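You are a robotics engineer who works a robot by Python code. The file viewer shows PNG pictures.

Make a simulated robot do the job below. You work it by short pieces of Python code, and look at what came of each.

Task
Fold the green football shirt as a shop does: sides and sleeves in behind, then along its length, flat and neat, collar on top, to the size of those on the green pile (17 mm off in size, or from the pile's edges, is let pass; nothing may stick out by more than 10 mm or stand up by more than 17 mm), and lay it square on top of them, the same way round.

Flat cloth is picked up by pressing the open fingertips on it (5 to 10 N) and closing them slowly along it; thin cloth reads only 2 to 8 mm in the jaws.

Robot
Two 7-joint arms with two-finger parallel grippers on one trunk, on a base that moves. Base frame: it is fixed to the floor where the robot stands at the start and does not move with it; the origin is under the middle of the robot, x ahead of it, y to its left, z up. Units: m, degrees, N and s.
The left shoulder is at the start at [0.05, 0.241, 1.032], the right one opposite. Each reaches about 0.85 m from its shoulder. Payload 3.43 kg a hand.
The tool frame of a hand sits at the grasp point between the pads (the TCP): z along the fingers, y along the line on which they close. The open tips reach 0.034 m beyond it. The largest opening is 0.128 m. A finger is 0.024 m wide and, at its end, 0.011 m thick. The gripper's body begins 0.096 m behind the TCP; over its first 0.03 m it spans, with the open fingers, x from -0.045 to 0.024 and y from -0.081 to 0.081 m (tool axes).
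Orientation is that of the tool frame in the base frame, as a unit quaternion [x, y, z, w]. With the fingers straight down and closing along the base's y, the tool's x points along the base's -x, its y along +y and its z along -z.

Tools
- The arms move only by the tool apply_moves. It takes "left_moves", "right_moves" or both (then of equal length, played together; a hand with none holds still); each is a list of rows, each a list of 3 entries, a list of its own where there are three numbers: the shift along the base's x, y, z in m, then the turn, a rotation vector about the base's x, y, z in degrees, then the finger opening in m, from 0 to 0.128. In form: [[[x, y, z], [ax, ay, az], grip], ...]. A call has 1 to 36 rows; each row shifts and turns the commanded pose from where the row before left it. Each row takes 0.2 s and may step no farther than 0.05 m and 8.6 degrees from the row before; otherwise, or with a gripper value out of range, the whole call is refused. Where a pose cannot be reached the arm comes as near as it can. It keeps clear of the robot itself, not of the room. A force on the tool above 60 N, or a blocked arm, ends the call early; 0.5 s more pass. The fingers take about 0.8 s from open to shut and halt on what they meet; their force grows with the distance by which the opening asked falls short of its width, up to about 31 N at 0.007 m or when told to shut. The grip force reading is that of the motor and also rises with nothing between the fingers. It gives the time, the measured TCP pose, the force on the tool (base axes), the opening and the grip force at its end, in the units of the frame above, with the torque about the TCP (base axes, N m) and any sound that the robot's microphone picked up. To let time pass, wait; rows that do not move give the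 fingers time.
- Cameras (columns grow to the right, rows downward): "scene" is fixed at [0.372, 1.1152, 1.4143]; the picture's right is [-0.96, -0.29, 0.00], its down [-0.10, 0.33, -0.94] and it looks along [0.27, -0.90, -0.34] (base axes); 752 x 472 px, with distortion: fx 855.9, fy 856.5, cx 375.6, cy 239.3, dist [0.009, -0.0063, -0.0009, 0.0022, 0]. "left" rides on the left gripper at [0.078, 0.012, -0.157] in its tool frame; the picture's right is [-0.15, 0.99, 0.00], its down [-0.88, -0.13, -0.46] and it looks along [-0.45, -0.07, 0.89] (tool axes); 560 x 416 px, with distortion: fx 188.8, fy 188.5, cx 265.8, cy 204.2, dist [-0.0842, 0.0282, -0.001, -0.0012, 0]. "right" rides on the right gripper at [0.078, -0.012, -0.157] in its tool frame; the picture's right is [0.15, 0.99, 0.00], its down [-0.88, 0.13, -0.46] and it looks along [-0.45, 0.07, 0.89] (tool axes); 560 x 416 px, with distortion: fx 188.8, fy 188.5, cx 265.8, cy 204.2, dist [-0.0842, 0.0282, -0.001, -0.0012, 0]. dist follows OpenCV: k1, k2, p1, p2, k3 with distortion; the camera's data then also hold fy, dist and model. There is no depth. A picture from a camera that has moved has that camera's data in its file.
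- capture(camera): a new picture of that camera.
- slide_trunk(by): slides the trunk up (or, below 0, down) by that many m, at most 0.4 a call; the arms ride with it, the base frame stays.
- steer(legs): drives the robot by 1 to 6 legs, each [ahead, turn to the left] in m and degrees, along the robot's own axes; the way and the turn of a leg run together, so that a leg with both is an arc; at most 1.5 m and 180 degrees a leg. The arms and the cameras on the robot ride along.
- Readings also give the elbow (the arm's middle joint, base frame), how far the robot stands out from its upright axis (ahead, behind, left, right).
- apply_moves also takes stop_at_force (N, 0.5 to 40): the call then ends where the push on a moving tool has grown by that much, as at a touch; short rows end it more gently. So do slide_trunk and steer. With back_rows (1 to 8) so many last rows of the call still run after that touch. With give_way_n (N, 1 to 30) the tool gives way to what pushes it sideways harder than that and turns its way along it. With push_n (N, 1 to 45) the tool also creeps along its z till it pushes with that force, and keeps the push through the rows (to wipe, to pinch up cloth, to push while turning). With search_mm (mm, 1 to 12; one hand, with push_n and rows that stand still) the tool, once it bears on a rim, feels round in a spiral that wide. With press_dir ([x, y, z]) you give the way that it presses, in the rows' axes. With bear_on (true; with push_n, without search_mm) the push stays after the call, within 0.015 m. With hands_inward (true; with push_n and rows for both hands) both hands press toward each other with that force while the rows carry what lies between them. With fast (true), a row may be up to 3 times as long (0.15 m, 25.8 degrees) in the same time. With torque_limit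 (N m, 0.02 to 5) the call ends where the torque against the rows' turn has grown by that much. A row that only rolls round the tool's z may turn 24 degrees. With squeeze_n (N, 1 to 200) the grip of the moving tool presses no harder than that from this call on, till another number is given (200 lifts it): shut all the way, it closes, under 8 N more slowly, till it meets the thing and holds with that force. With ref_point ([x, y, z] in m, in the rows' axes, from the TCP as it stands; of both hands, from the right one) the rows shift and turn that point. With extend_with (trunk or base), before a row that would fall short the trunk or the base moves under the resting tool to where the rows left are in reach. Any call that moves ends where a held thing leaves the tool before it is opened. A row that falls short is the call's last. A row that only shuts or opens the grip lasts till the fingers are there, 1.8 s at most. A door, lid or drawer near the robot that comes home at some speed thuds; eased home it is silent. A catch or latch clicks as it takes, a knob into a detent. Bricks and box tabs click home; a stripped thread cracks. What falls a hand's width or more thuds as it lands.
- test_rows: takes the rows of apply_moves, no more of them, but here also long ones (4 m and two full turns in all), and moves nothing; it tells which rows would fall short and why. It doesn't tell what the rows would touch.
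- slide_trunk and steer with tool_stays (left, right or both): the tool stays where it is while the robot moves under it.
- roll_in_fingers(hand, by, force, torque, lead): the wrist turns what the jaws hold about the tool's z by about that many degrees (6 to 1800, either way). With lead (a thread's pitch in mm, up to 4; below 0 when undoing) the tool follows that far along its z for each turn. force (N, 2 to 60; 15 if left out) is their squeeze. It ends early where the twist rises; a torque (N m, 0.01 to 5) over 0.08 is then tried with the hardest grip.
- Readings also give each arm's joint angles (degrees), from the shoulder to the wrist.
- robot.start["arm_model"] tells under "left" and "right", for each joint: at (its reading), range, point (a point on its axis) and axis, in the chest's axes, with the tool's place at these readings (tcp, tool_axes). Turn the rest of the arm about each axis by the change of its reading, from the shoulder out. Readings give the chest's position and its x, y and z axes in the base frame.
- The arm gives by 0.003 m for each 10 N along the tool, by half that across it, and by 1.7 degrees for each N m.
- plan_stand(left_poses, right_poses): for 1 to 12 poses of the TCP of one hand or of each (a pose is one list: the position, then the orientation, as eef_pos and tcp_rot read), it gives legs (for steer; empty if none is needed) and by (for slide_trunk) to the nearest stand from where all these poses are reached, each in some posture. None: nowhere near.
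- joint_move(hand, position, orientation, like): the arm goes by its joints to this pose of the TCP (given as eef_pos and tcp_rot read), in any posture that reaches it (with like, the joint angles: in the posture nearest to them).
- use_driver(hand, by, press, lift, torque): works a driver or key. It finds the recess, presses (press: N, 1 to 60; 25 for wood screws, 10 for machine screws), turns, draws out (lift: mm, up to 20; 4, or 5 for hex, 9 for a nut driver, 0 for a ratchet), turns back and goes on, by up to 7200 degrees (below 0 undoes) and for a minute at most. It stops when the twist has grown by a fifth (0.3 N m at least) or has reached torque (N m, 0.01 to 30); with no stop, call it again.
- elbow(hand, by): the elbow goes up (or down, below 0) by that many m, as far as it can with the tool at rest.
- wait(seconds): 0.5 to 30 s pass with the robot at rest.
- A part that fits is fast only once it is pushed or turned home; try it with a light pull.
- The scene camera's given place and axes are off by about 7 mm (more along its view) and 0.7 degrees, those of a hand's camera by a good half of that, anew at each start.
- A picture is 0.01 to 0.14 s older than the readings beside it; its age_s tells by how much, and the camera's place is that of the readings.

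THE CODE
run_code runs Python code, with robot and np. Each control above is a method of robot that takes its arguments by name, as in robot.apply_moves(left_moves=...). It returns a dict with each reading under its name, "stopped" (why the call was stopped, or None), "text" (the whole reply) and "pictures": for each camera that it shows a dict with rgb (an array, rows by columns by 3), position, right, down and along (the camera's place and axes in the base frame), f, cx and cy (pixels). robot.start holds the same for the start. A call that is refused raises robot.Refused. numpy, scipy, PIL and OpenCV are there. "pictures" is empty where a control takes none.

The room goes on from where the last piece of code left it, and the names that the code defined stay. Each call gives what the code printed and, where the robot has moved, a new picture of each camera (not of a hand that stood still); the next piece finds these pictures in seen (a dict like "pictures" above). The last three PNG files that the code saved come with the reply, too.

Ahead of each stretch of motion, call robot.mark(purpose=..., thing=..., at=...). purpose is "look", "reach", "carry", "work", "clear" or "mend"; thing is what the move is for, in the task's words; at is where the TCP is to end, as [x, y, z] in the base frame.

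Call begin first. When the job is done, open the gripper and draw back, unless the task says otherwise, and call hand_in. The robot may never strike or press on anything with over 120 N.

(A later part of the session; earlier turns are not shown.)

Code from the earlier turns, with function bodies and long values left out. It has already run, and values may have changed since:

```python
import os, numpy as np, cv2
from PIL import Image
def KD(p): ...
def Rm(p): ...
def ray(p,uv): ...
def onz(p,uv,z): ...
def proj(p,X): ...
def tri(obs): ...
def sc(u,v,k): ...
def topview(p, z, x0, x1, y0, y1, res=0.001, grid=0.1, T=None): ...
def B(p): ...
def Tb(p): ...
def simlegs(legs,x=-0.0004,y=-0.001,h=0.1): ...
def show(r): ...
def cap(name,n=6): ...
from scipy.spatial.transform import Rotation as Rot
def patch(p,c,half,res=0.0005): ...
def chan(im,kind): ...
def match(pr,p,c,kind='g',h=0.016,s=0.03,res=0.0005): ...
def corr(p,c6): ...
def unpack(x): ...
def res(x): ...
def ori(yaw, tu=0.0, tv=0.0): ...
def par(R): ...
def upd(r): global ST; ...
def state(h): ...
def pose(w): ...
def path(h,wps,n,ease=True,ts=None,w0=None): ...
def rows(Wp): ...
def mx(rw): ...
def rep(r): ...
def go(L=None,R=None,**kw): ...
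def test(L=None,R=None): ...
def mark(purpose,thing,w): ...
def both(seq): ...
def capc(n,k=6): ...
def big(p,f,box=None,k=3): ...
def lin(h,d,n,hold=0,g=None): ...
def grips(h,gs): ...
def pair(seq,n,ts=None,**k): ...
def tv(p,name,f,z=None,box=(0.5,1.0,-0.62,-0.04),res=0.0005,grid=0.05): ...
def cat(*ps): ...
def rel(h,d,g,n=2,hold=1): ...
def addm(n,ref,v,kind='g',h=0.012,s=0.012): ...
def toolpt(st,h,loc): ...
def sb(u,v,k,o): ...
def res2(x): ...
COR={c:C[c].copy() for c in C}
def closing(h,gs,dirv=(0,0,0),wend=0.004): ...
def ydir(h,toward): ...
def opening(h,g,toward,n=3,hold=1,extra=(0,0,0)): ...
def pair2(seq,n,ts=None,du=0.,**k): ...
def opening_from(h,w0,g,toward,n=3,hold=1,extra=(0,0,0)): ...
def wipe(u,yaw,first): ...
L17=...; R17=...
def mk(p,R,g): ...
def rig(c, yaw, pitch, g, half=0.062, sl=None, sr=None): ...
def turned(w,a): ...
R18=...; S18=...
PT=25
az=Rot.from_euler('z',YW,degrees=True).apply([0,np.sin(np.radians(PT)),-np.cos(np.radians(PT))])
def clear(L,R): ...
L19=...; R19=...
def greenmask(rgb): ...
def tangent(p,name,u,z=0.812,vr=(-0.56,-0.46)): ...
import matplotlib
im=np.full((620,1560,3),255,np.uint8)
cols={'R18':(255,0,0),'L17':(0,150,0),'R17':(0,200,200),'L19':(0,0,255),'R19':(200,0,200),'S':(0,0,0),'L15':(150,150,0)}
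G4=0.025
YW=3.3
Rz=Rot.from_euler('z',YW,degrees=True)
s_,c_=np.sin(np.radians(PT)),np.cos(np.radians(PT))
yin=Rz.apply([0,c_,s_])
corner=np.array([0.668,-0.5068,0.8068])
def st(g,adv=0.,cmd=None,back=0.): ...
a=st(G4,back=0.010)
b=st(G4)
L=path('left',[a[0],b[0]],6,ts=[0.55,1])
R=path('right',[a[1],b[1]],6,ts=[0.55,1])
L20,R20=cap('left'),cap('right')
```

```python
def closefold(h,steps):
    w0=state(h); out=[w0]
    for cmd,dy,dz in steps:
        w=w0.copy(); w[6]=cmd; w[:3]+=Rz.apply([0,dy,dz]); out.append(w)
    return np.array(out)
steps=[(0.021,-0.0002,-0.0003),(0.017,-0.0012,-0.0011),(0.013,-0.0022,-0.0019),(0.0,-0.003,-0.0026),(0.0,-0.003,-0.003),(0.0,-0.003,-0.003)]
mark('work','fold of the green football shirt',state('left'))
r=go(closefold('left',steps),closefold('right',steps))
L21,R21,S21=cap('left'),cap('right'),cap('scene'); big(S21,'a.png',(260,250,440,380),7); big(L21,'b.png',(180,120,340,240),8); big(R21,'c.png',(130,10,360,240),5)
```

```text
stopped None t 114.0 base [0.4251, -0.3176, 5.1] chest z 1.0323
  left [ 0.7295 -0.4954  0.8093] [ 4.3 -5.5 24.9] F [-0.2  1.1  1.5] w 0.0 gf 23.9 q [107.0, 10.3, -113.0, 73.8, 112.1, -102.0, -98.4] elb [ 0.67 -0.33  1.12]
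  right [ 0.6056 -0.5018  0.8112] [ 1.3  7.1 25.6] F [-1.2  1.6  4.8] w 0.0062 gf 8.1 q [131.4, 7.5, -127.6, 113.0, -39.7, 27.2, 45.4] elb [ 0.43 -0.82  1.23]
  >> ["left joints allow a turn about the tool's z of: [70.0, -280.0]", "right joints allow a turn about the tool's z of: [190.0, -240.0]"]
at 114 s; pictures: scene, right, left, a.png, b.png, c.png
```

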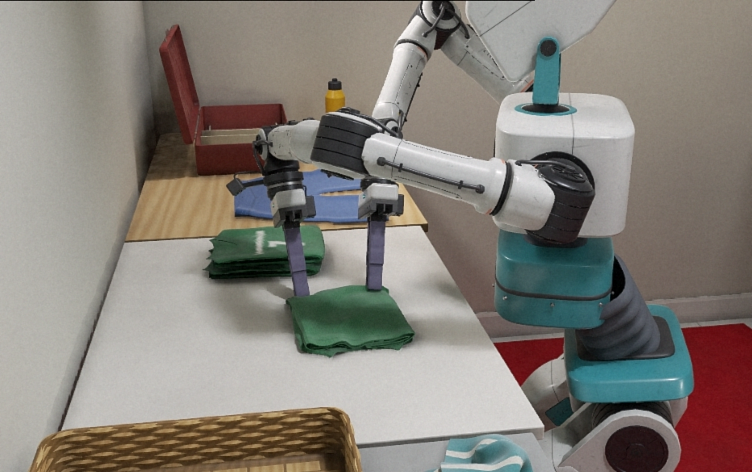

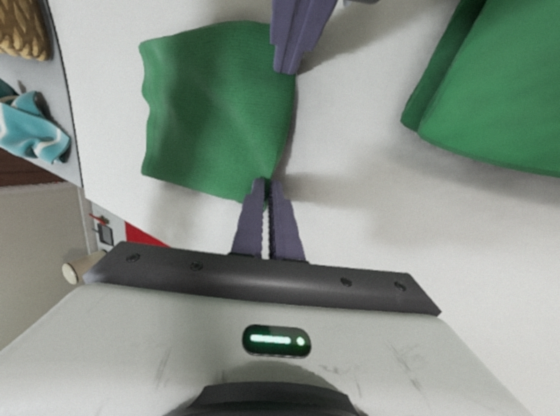

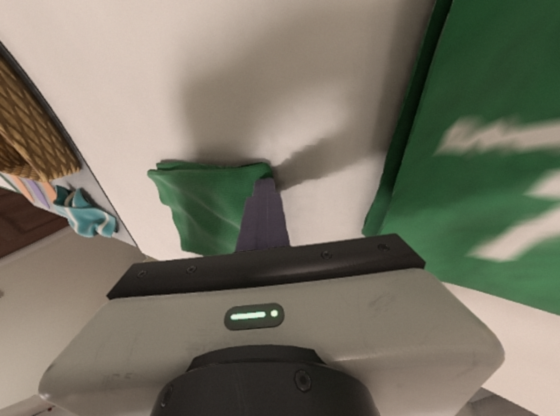

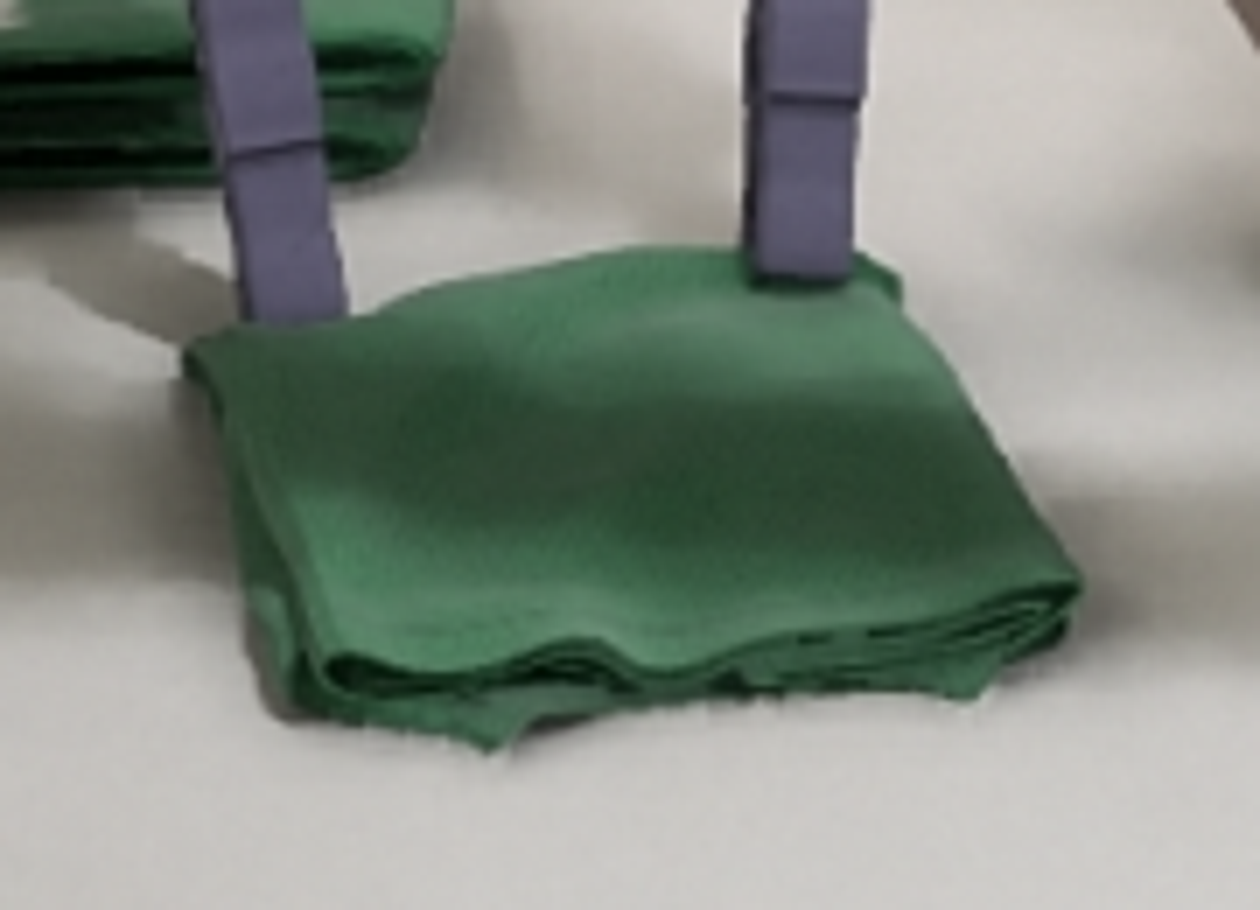

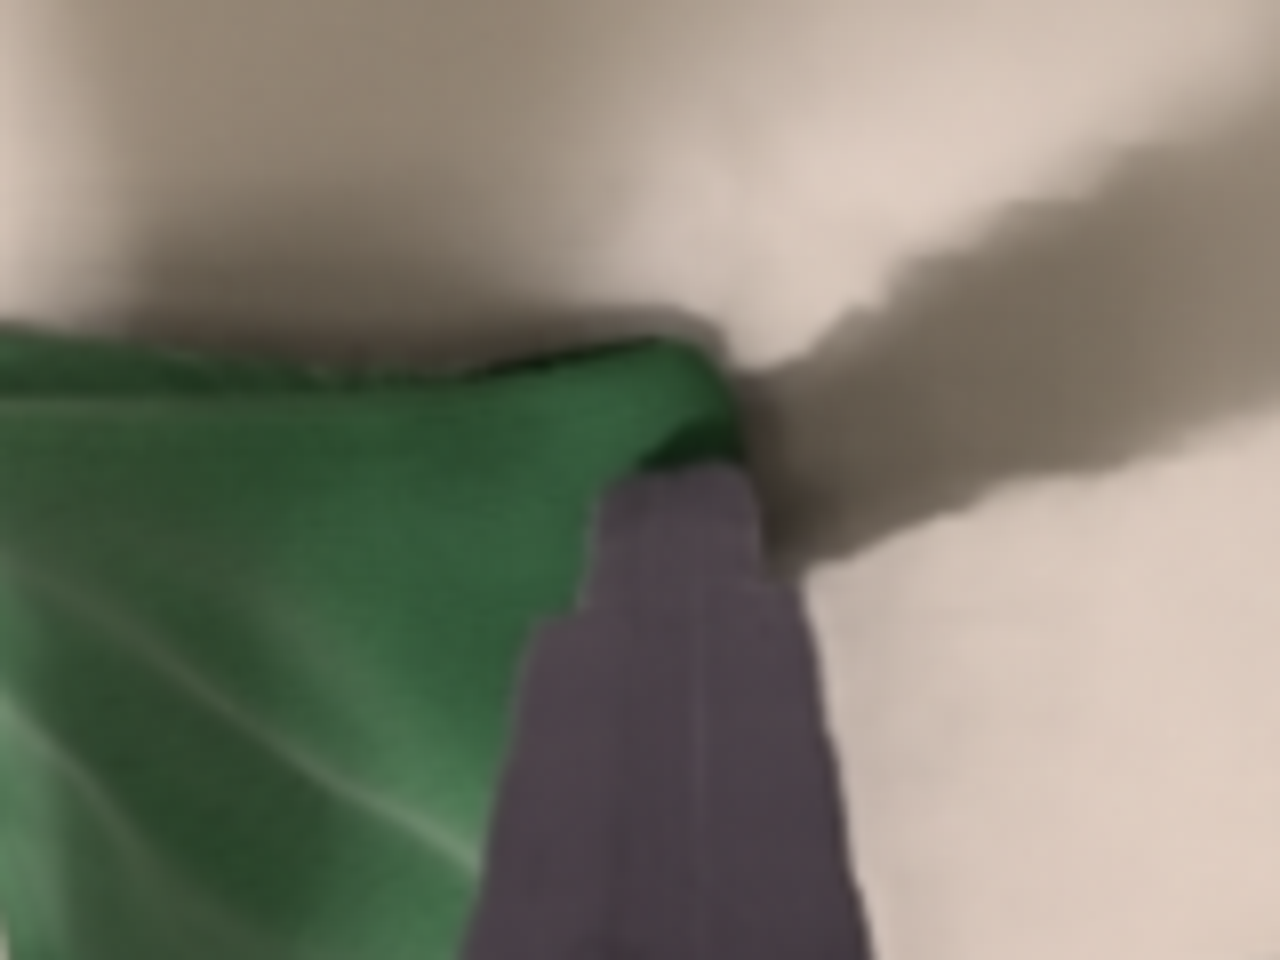

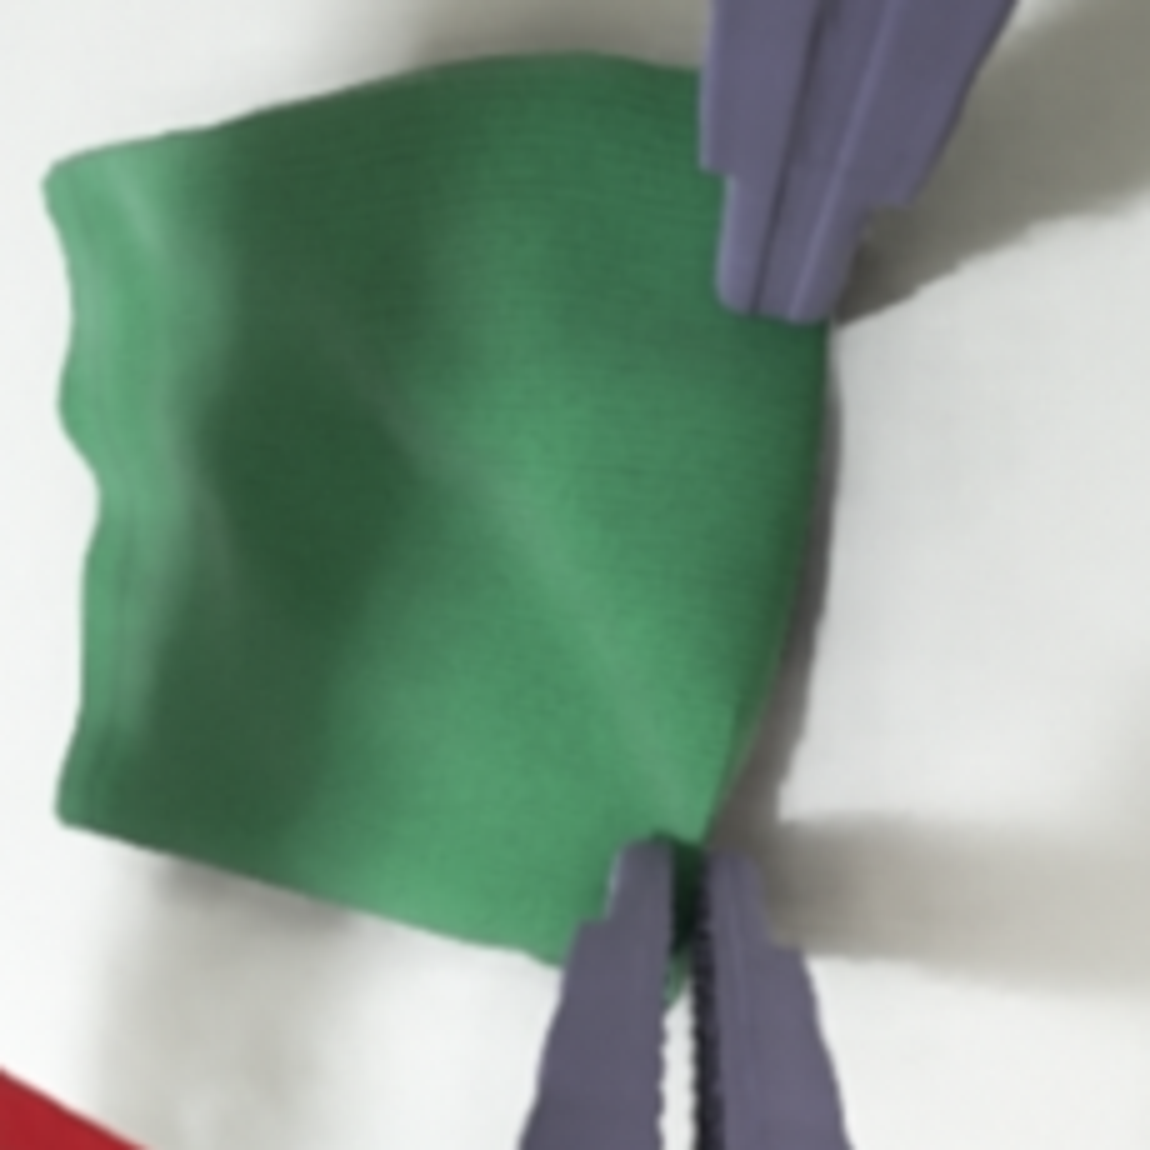

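```python
def leftpose(p,pitch,g):
    w=rig([0,0,0],YW,pitch,g)[0]; w[:3]=p; return w
G5=0.031
w1=leftpose([0.7295,-0.496,0.822],21,0.02); w2=leftpose([0.729,-0.4925,0.822],14,G5); w3=leftpose([0.729,-0.4908,0.811],13,G5)
L=path('left',[w1,w2,w3],8,ts=[2.5,5.5,8])
print('clear',clear(L,[state('right')]*len(L)),mx(rows(L)))
t=test(L,None)
if 'every row' in t['text']:
    mark('mend','fold of the green football shirt',w3)
    r=go(L,None)
    r=go(lin('left',[0,0,0],1,3),None,push_n=7)
    L22,R22=cap('left'),cap('right'); big(L22,'b.png',(180,120,340,240),8); big(R22,'c.png',(130,10,360,240),5)
```

```text
clear 0.011788153235900494 (np.float64(0.0063), np.float64(3.89))
every row is in reach
stopped None t 116.0 base [0.4251, -0.3176, 5.1] chest z 1.0327
  left [ 0.7292 -0.4905  0.8109] [ 3.5 -4.8 12.6] F [ 0.7  0.6 -0.5] w 0.0309 gf 0.2 q [109.1, 22.2, -109.8, 86.3, 111.1, -92.6, -97.3] elb [ 0.68 -0.26  1.12]
  right [ 0.6055 -0.5018  0.8113] [ 1.3  7.1 25.7] F [-2.   1.6  4.4] w 0.006 gf 7.6 q [131.3, 7.6, -127.6, 113.0, -39.8, 27.2, 45.4] elb [ 0.43 -0.82  1.23]
  >> ["left joints allow a turn about the tool's z of: [70.0, -280.0]"]
stopped None t 117.0 base [0.4251, -0.3176, 5.1] chest z 1.0328
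  left [ 0.7283 -0.4897  0.8057] [ 3.6 -4.6 12.5] F [-0.8  0.4  7.5] w 0.0307 gf 0.1 q [108.5, 22.4, -109.9, 86.9, 110.4, -92.0, -97.0] elb [ 0.68 -0.26  1.12]
  right [ 0.6053 -0.5018  0.8113] [ 1.3  7.1 25.7] F [-1.6  1.6  4.3] w 0.006 gf 8.0 q [131.3, 7.5, -127.7, 113.0, -39.8, 27.1, 45.4] elb [ 0.43 -0.82  1.23]
  >> ["left joints allow a turn about the tool's z of: [70.0, -280.0]"]
at 118 s; pictures: scene, left, b.png, c.png
```

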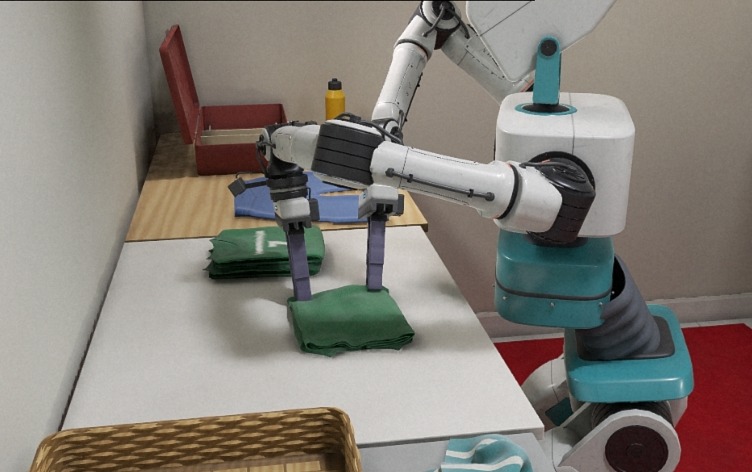

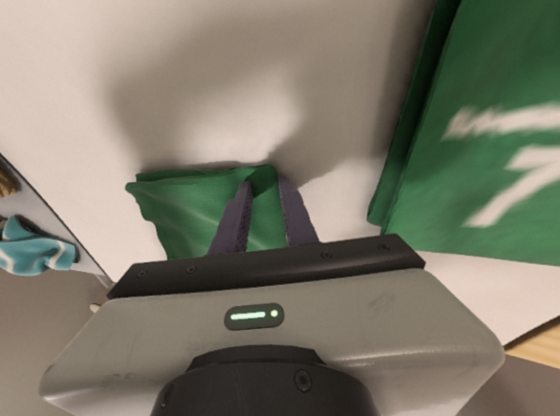

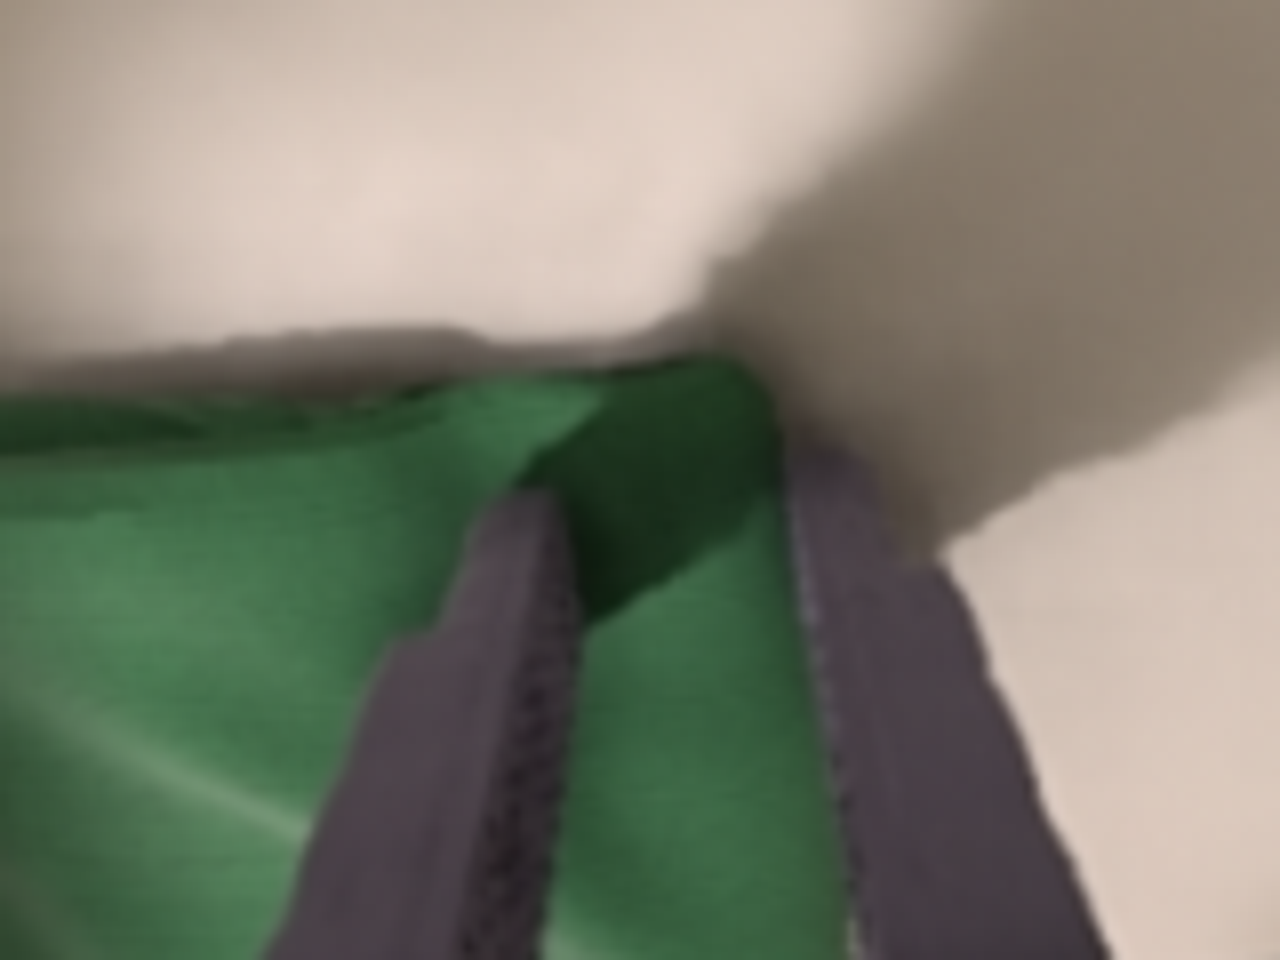

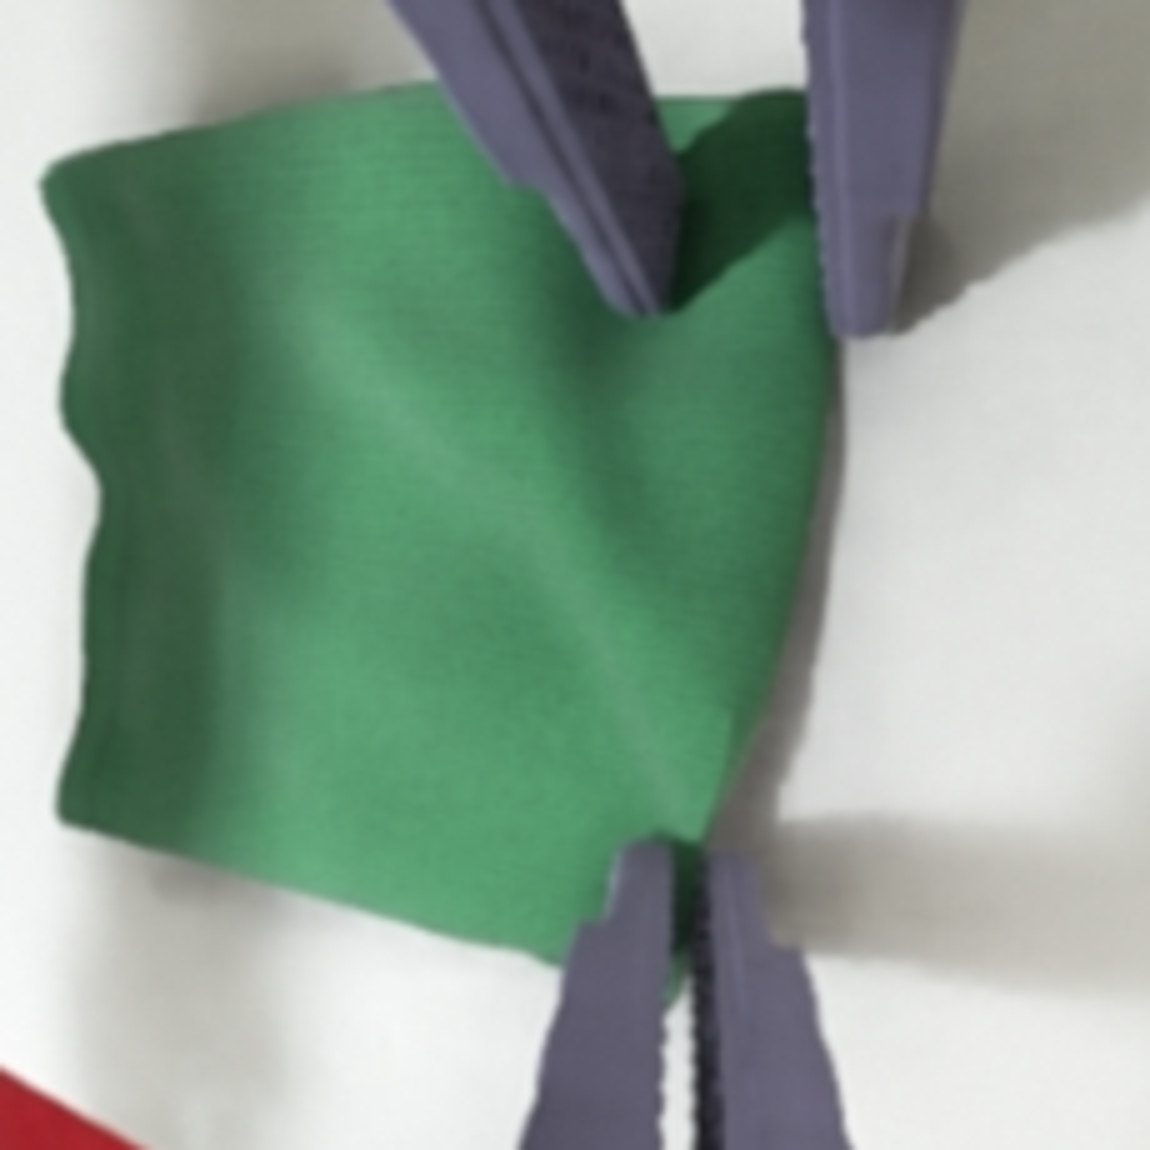

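```python
gs=[0.027,0.023,0.019,0.015,0.0,0.0]
mark('mend','fold of the green football shirt',state('left'))
r=go(closing('left',gs,Rz.apply([0,0.6,0.0]),wend=0.010),None,push_n=7)
L23,R23,S23=cap('left'),cap('right'),cap('scene'); big(S23,'a.png',(260,250,440,380),7); big(L23,'b.png',(180,120,340,240),8); big(R23,'c.png',(130,10,360,240),5)
```

```text
stopped None t 119.5 base [0.4251, -0.3176, 5.1] chest z 1.0327
  left [ 0.7279 -0.4836  0.8065] [ 3.5 -4.7 12.5] F [-1.  -1.1  8.3] w 0.0081 gf 12.0 q [108.7, 23.6, -109.8, 88.0, 110.2, -92.2, -96.9] elb [ 0.68 -0.25  1.12]
  right [ 0.6054 -0.5018  0.8113] [ 1.3  7.1 25.7] F [-1.3  1.7  4.3] w 0.006 gf 7.8 q [131.3, 7.5, -127.7, 113.0, -39.8, 27.1, 45.5] elb [ 0.43 -0.82  1.23]
  >> ["left joints allow a turn about the tool's z of: [70.0, -280.0]"]
at 120 s; pictures: scene, left, a.png, b.png, c.png
```

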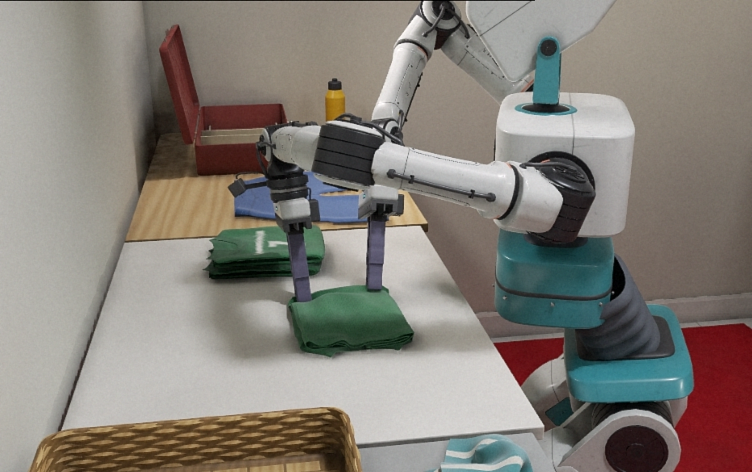

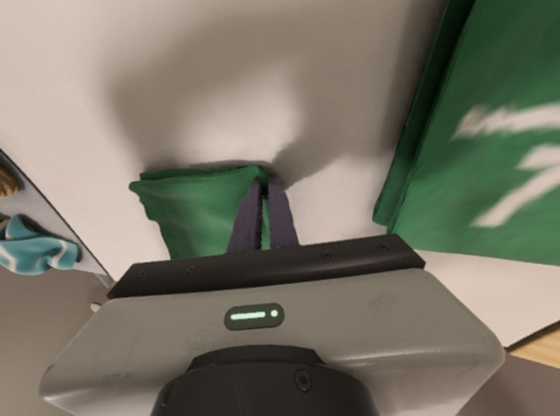

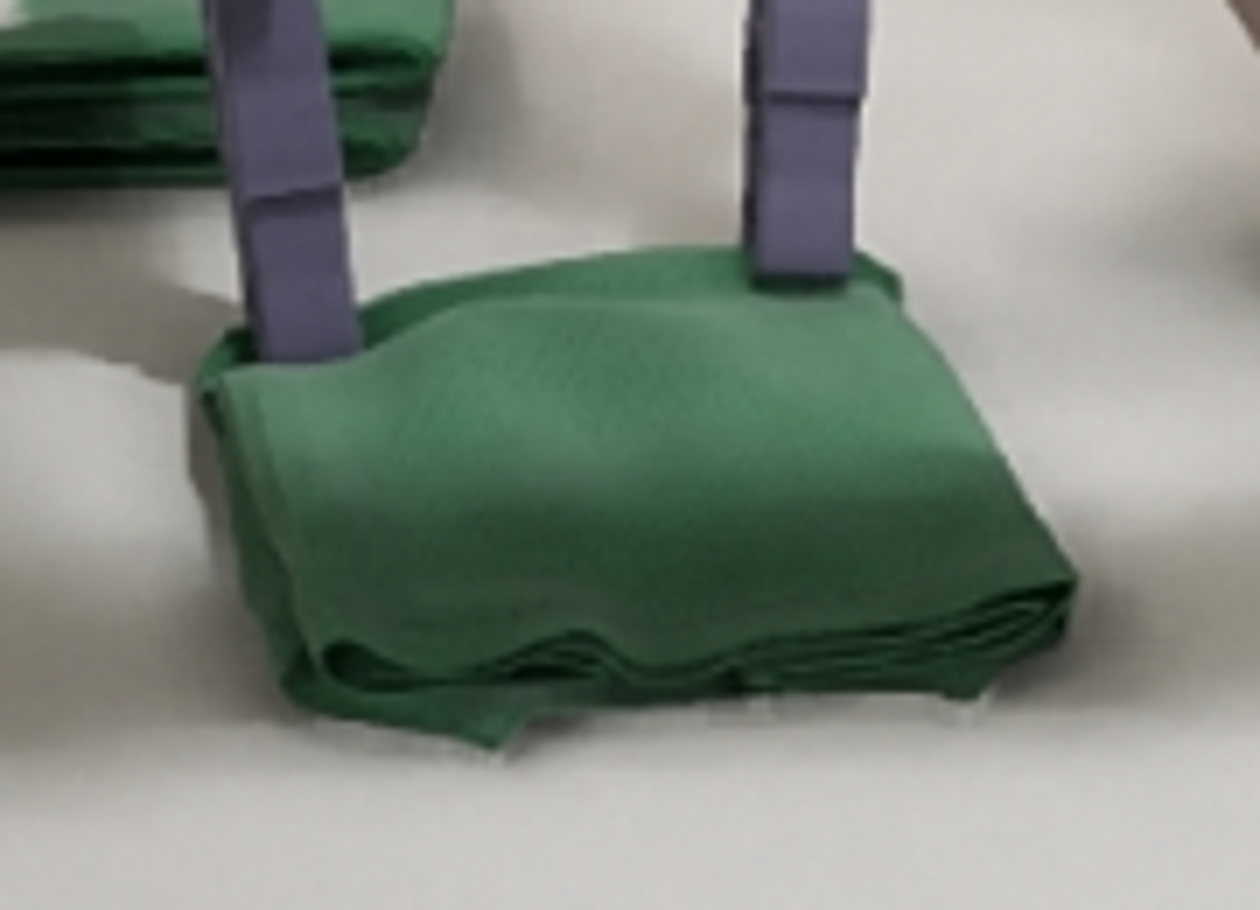

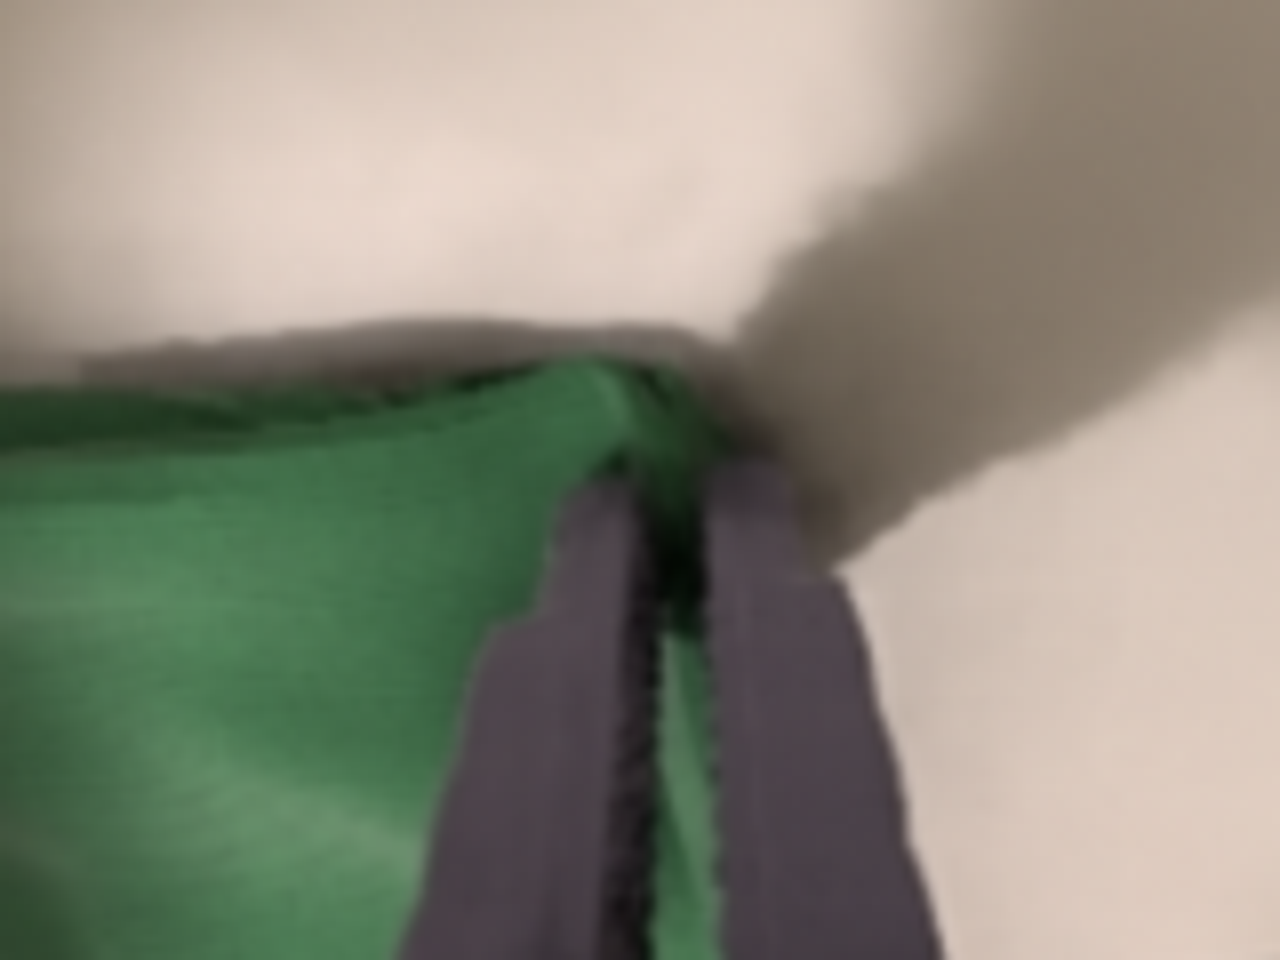

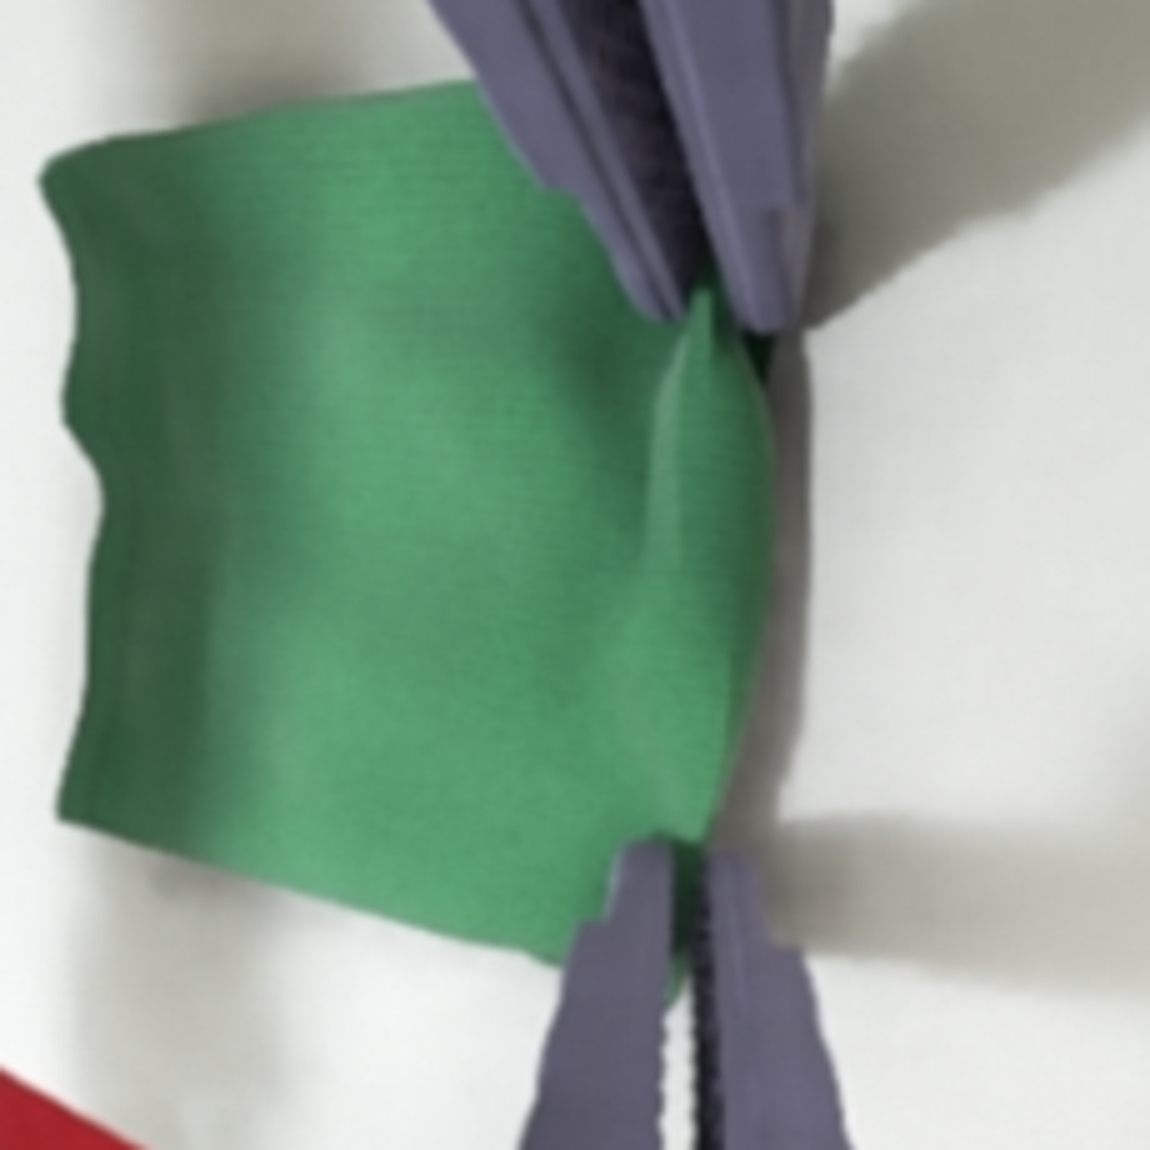

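```python
HALF=0.0616; OFF=0.0135
def rig2(c,yaw,pitch,ang,g=0.,dp=0.):
    # ang: direction in which the pack leaves the tips: 90 = level to the left of 'yaw', 0 = hanging, -90 = level to the other side
    l,_=rig(c,yaw,pitch+dp,g,half=HALF); _,r_=rig(c,yaw,pitch,g,half=HALF)
    d=Rot.from_euler('z',yaw,degrees=True).apply([0,np.sin(np.radians(ang)),-np.cos(np.radians(ang))])
    l[:3]+=d*OFF/2; r_[:3]-=d*OFF/2
    return l,r_
def pair3(seq,n,ts=None,**k):
    P_=[rig2(*s) for s in seq]
    if ts is None:
        c=np.array([(state('left')[:3]+state('right')[:3])/2]+[s[0] for s in seq]); ts=np.cumsum(np.linalg.norm(np.diff(c,axis=0),axis=1)+1e-4)
    return path('left',[p[0] for p in P_],n,ts=ts,**k),path('right',[p[1] for p in P_],n,ts=ts,**k)
print(rig2([0.6667,-0.4927,0.809],2.2,25,80,0,-12))
L,R=pair3([([0.6667,-0.488,0.845],2.2,22,70,0,-8),([0.6667,-0.472,0.92],2.2,16,45,0,-3)],10)
print(mx(rows(L)),mx(rows(R)),clear(L,R))
t=test(L,R)
if 'every row' in t['text']:
    mark('carry','green football shirt',[0.90,-0.635,1.04,88,40,0,0])
    r=go(L,R)
    S24=cap('scene',3); big(S24,'a.png',(240,190,440,380),6)
```

```text
(array([ 0.728 , -0.4837,  0.8078,  2.6559, -4.5297, 12.8143,  0.    ]), array([ 0.6054, -0.5017,  0.8102,  0.4237,  7.2988, 25.1318,  0.    ]))
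(np.float64(0.0148), np.float64(0.65)) (np.float64(0.016), np.float64(1.4)) 0.015003578511802132
every row is in reach
stopped None t 121.9 base [0.4251, -0.3176, 5.1] chest z 1.0325
  left [ 0.7286 -0.4638  0.9124] [ 2.8 -4.7 12.9] F [-0.2  0.5 -0.6] w 0.0065 gf 7.8 q [118.0, 25.8, -104.6, 85.3, 116.5, -104.2, -100.7] elb [ 0.66 -0.24  1.16]
  right [ 0.6059 -0.4794  0.9239] [ 1.   7.1 16.1] F [ 0.2  0.6 -0.9] w 0.0047 gf 31.1 q [144.0, 3.0, -116.1, 101.3, -31.2, 50.8, 50.1] elb [ 0.4  -0.78  1.28]
  >> ["left joints allow a turn about the tool's z of: [70.0, -290.0]", "right joints allow a turn about the tool's z of: [130.0, -250.0]"]
at 122 s; pictures: scene, right, left, a.png
```

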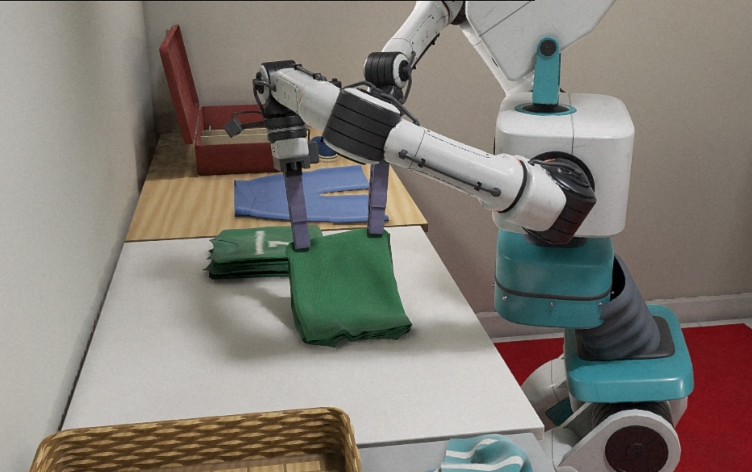

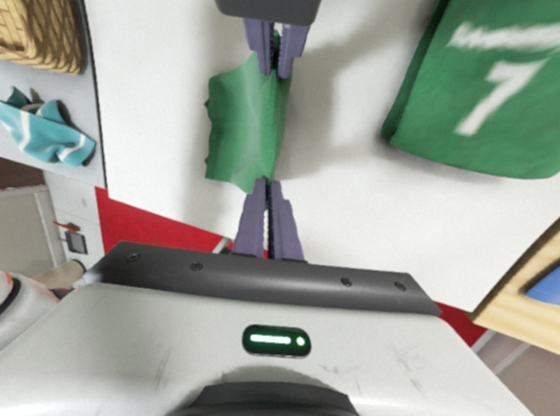

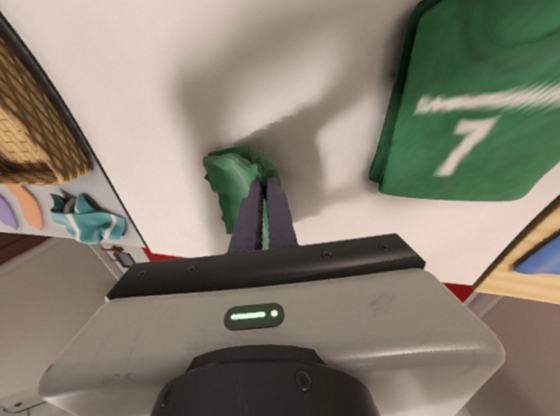

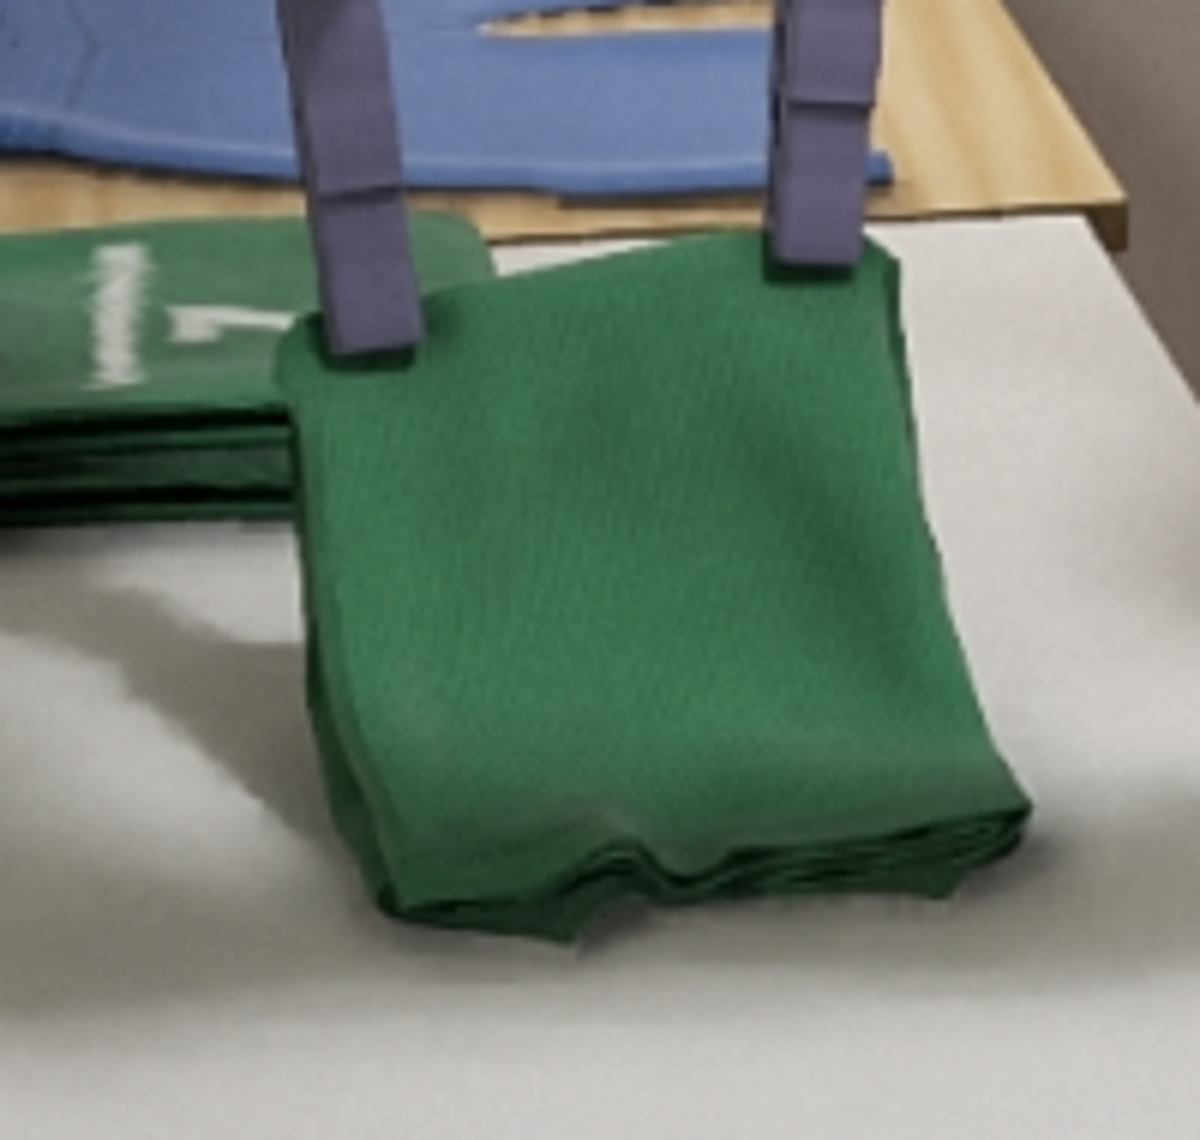

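```python
L24,R24=cap('left'),cap('right'); big(L24,'b.png',(190,130,330,250),9); big(R24,'c.png',(190,20,330,240),6)
r=robot.capture(camera='scene'); print({k:v for k,v in r.items() if k not in('pictures','text')})
```

```text
{'stopped': None, 'taken': ''}
at 126 s; pictures: b.png, c.png
```

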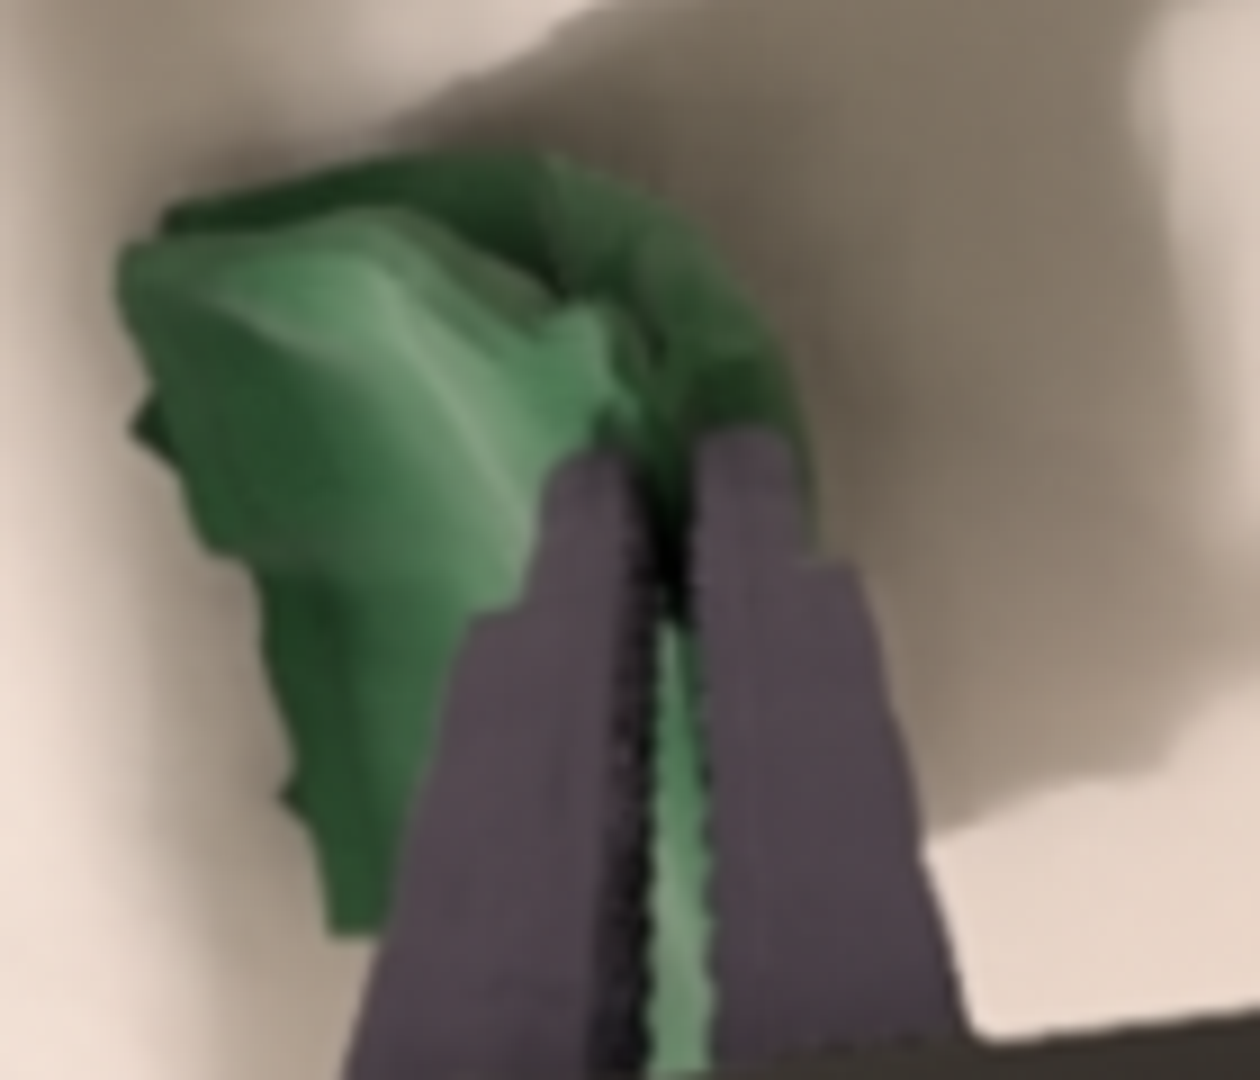

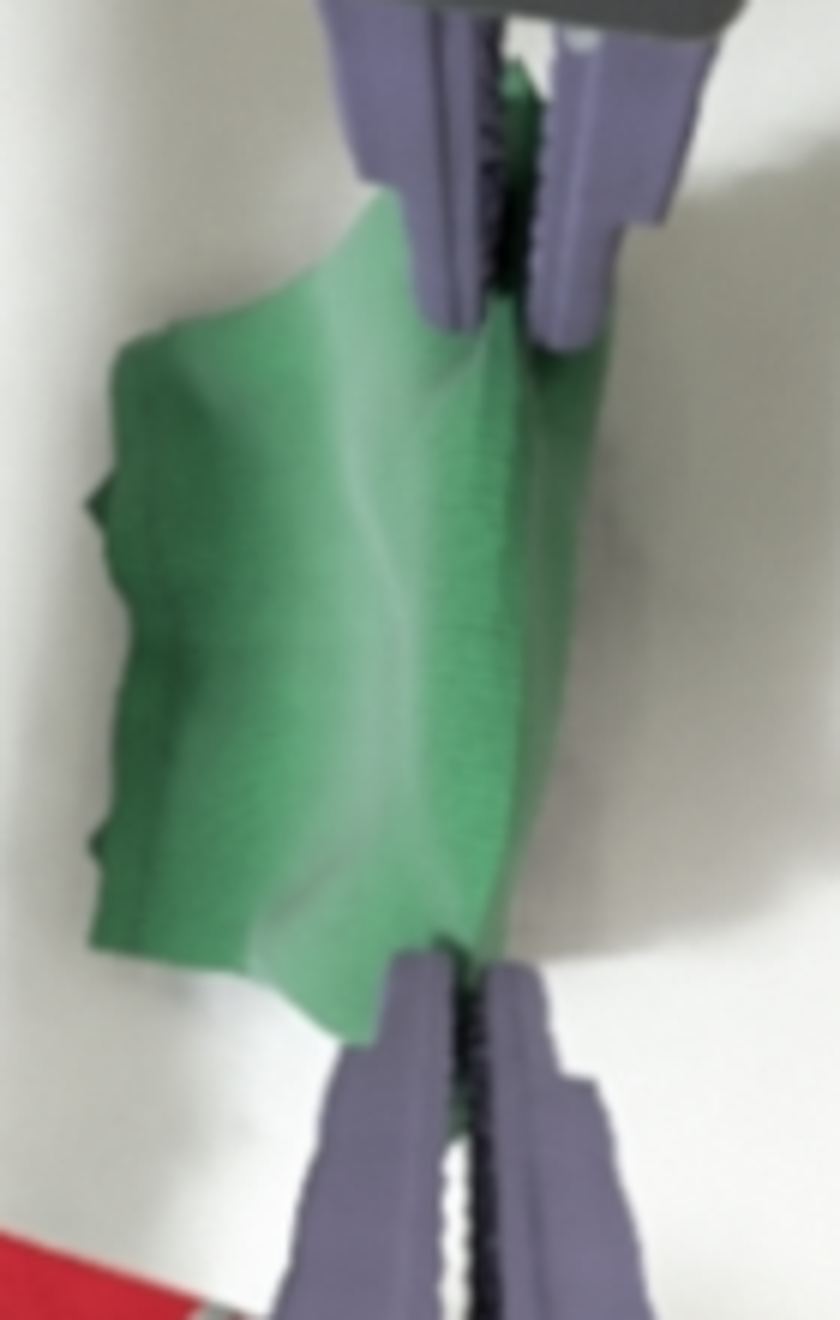

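```python
YF=88.7
seq=[([0.672,-0.468,1.005],4,6,15),([0.70,-0.485,1.07],15,-5,0),([0.815,-0.61,1.08],60,-24,0),([0.905,-0.701,1.072],YF,-38,0)]
L,R=pair3(seq,35)
print(mx(rows(L)),mx(rows(R)),clear(L,R))
t=test(L,R)
if 'every row' in t['text']:
    mark('carry','green football shirt',L[-1])
    r=go(L,R)
    S25,L25,R25=cap('scene',3),cap('left',3),cap('right',3); big(S25,'a.png',(130,60,380,310),5); big(L25,'b.png',(100,60,420,300),4); big(R25,'c.png',(100,0,420,280),4)
```

```text
(np.float64(0.0166), np.float64(4.48)) (np.float64(0.0199), np.float64(4.47)) 0.016659156354184298
every row is in reach
stopped None t 133.5 base [0.4251, -0.3176, 5.1] chest z 1.0323
  left [ 0.9065 -0.6401  1.0648] [87.3 37.9 -5.2] F [-0.3 -0.2 -0.3] w 0.006 gf 5.9 q [129.7, 1.2, -115.3, 53.1, 102.5, -77.1, -25.4] elb [ 0.61 -0.35  1.22]
  right [ 0.903  -0.7626  1.0773] [91.7 38.1  8.1] F [-2.5  2.7 -0.1] w 0.0042 gf 31.2 q [121.3, 9.6, -105.0, 40.6, -62.2, 68.6, -80.6] elb [ 0.46 -0.83  1.19]
  >> ["left joints allow a turn about the tool's z of: [140.0, -200.0]", "right joints allow a turn about the tool's z of: [260.0, -90.0]"]
at 134 s; pictures: scene, right, left, a.png, b.png, c.png
```

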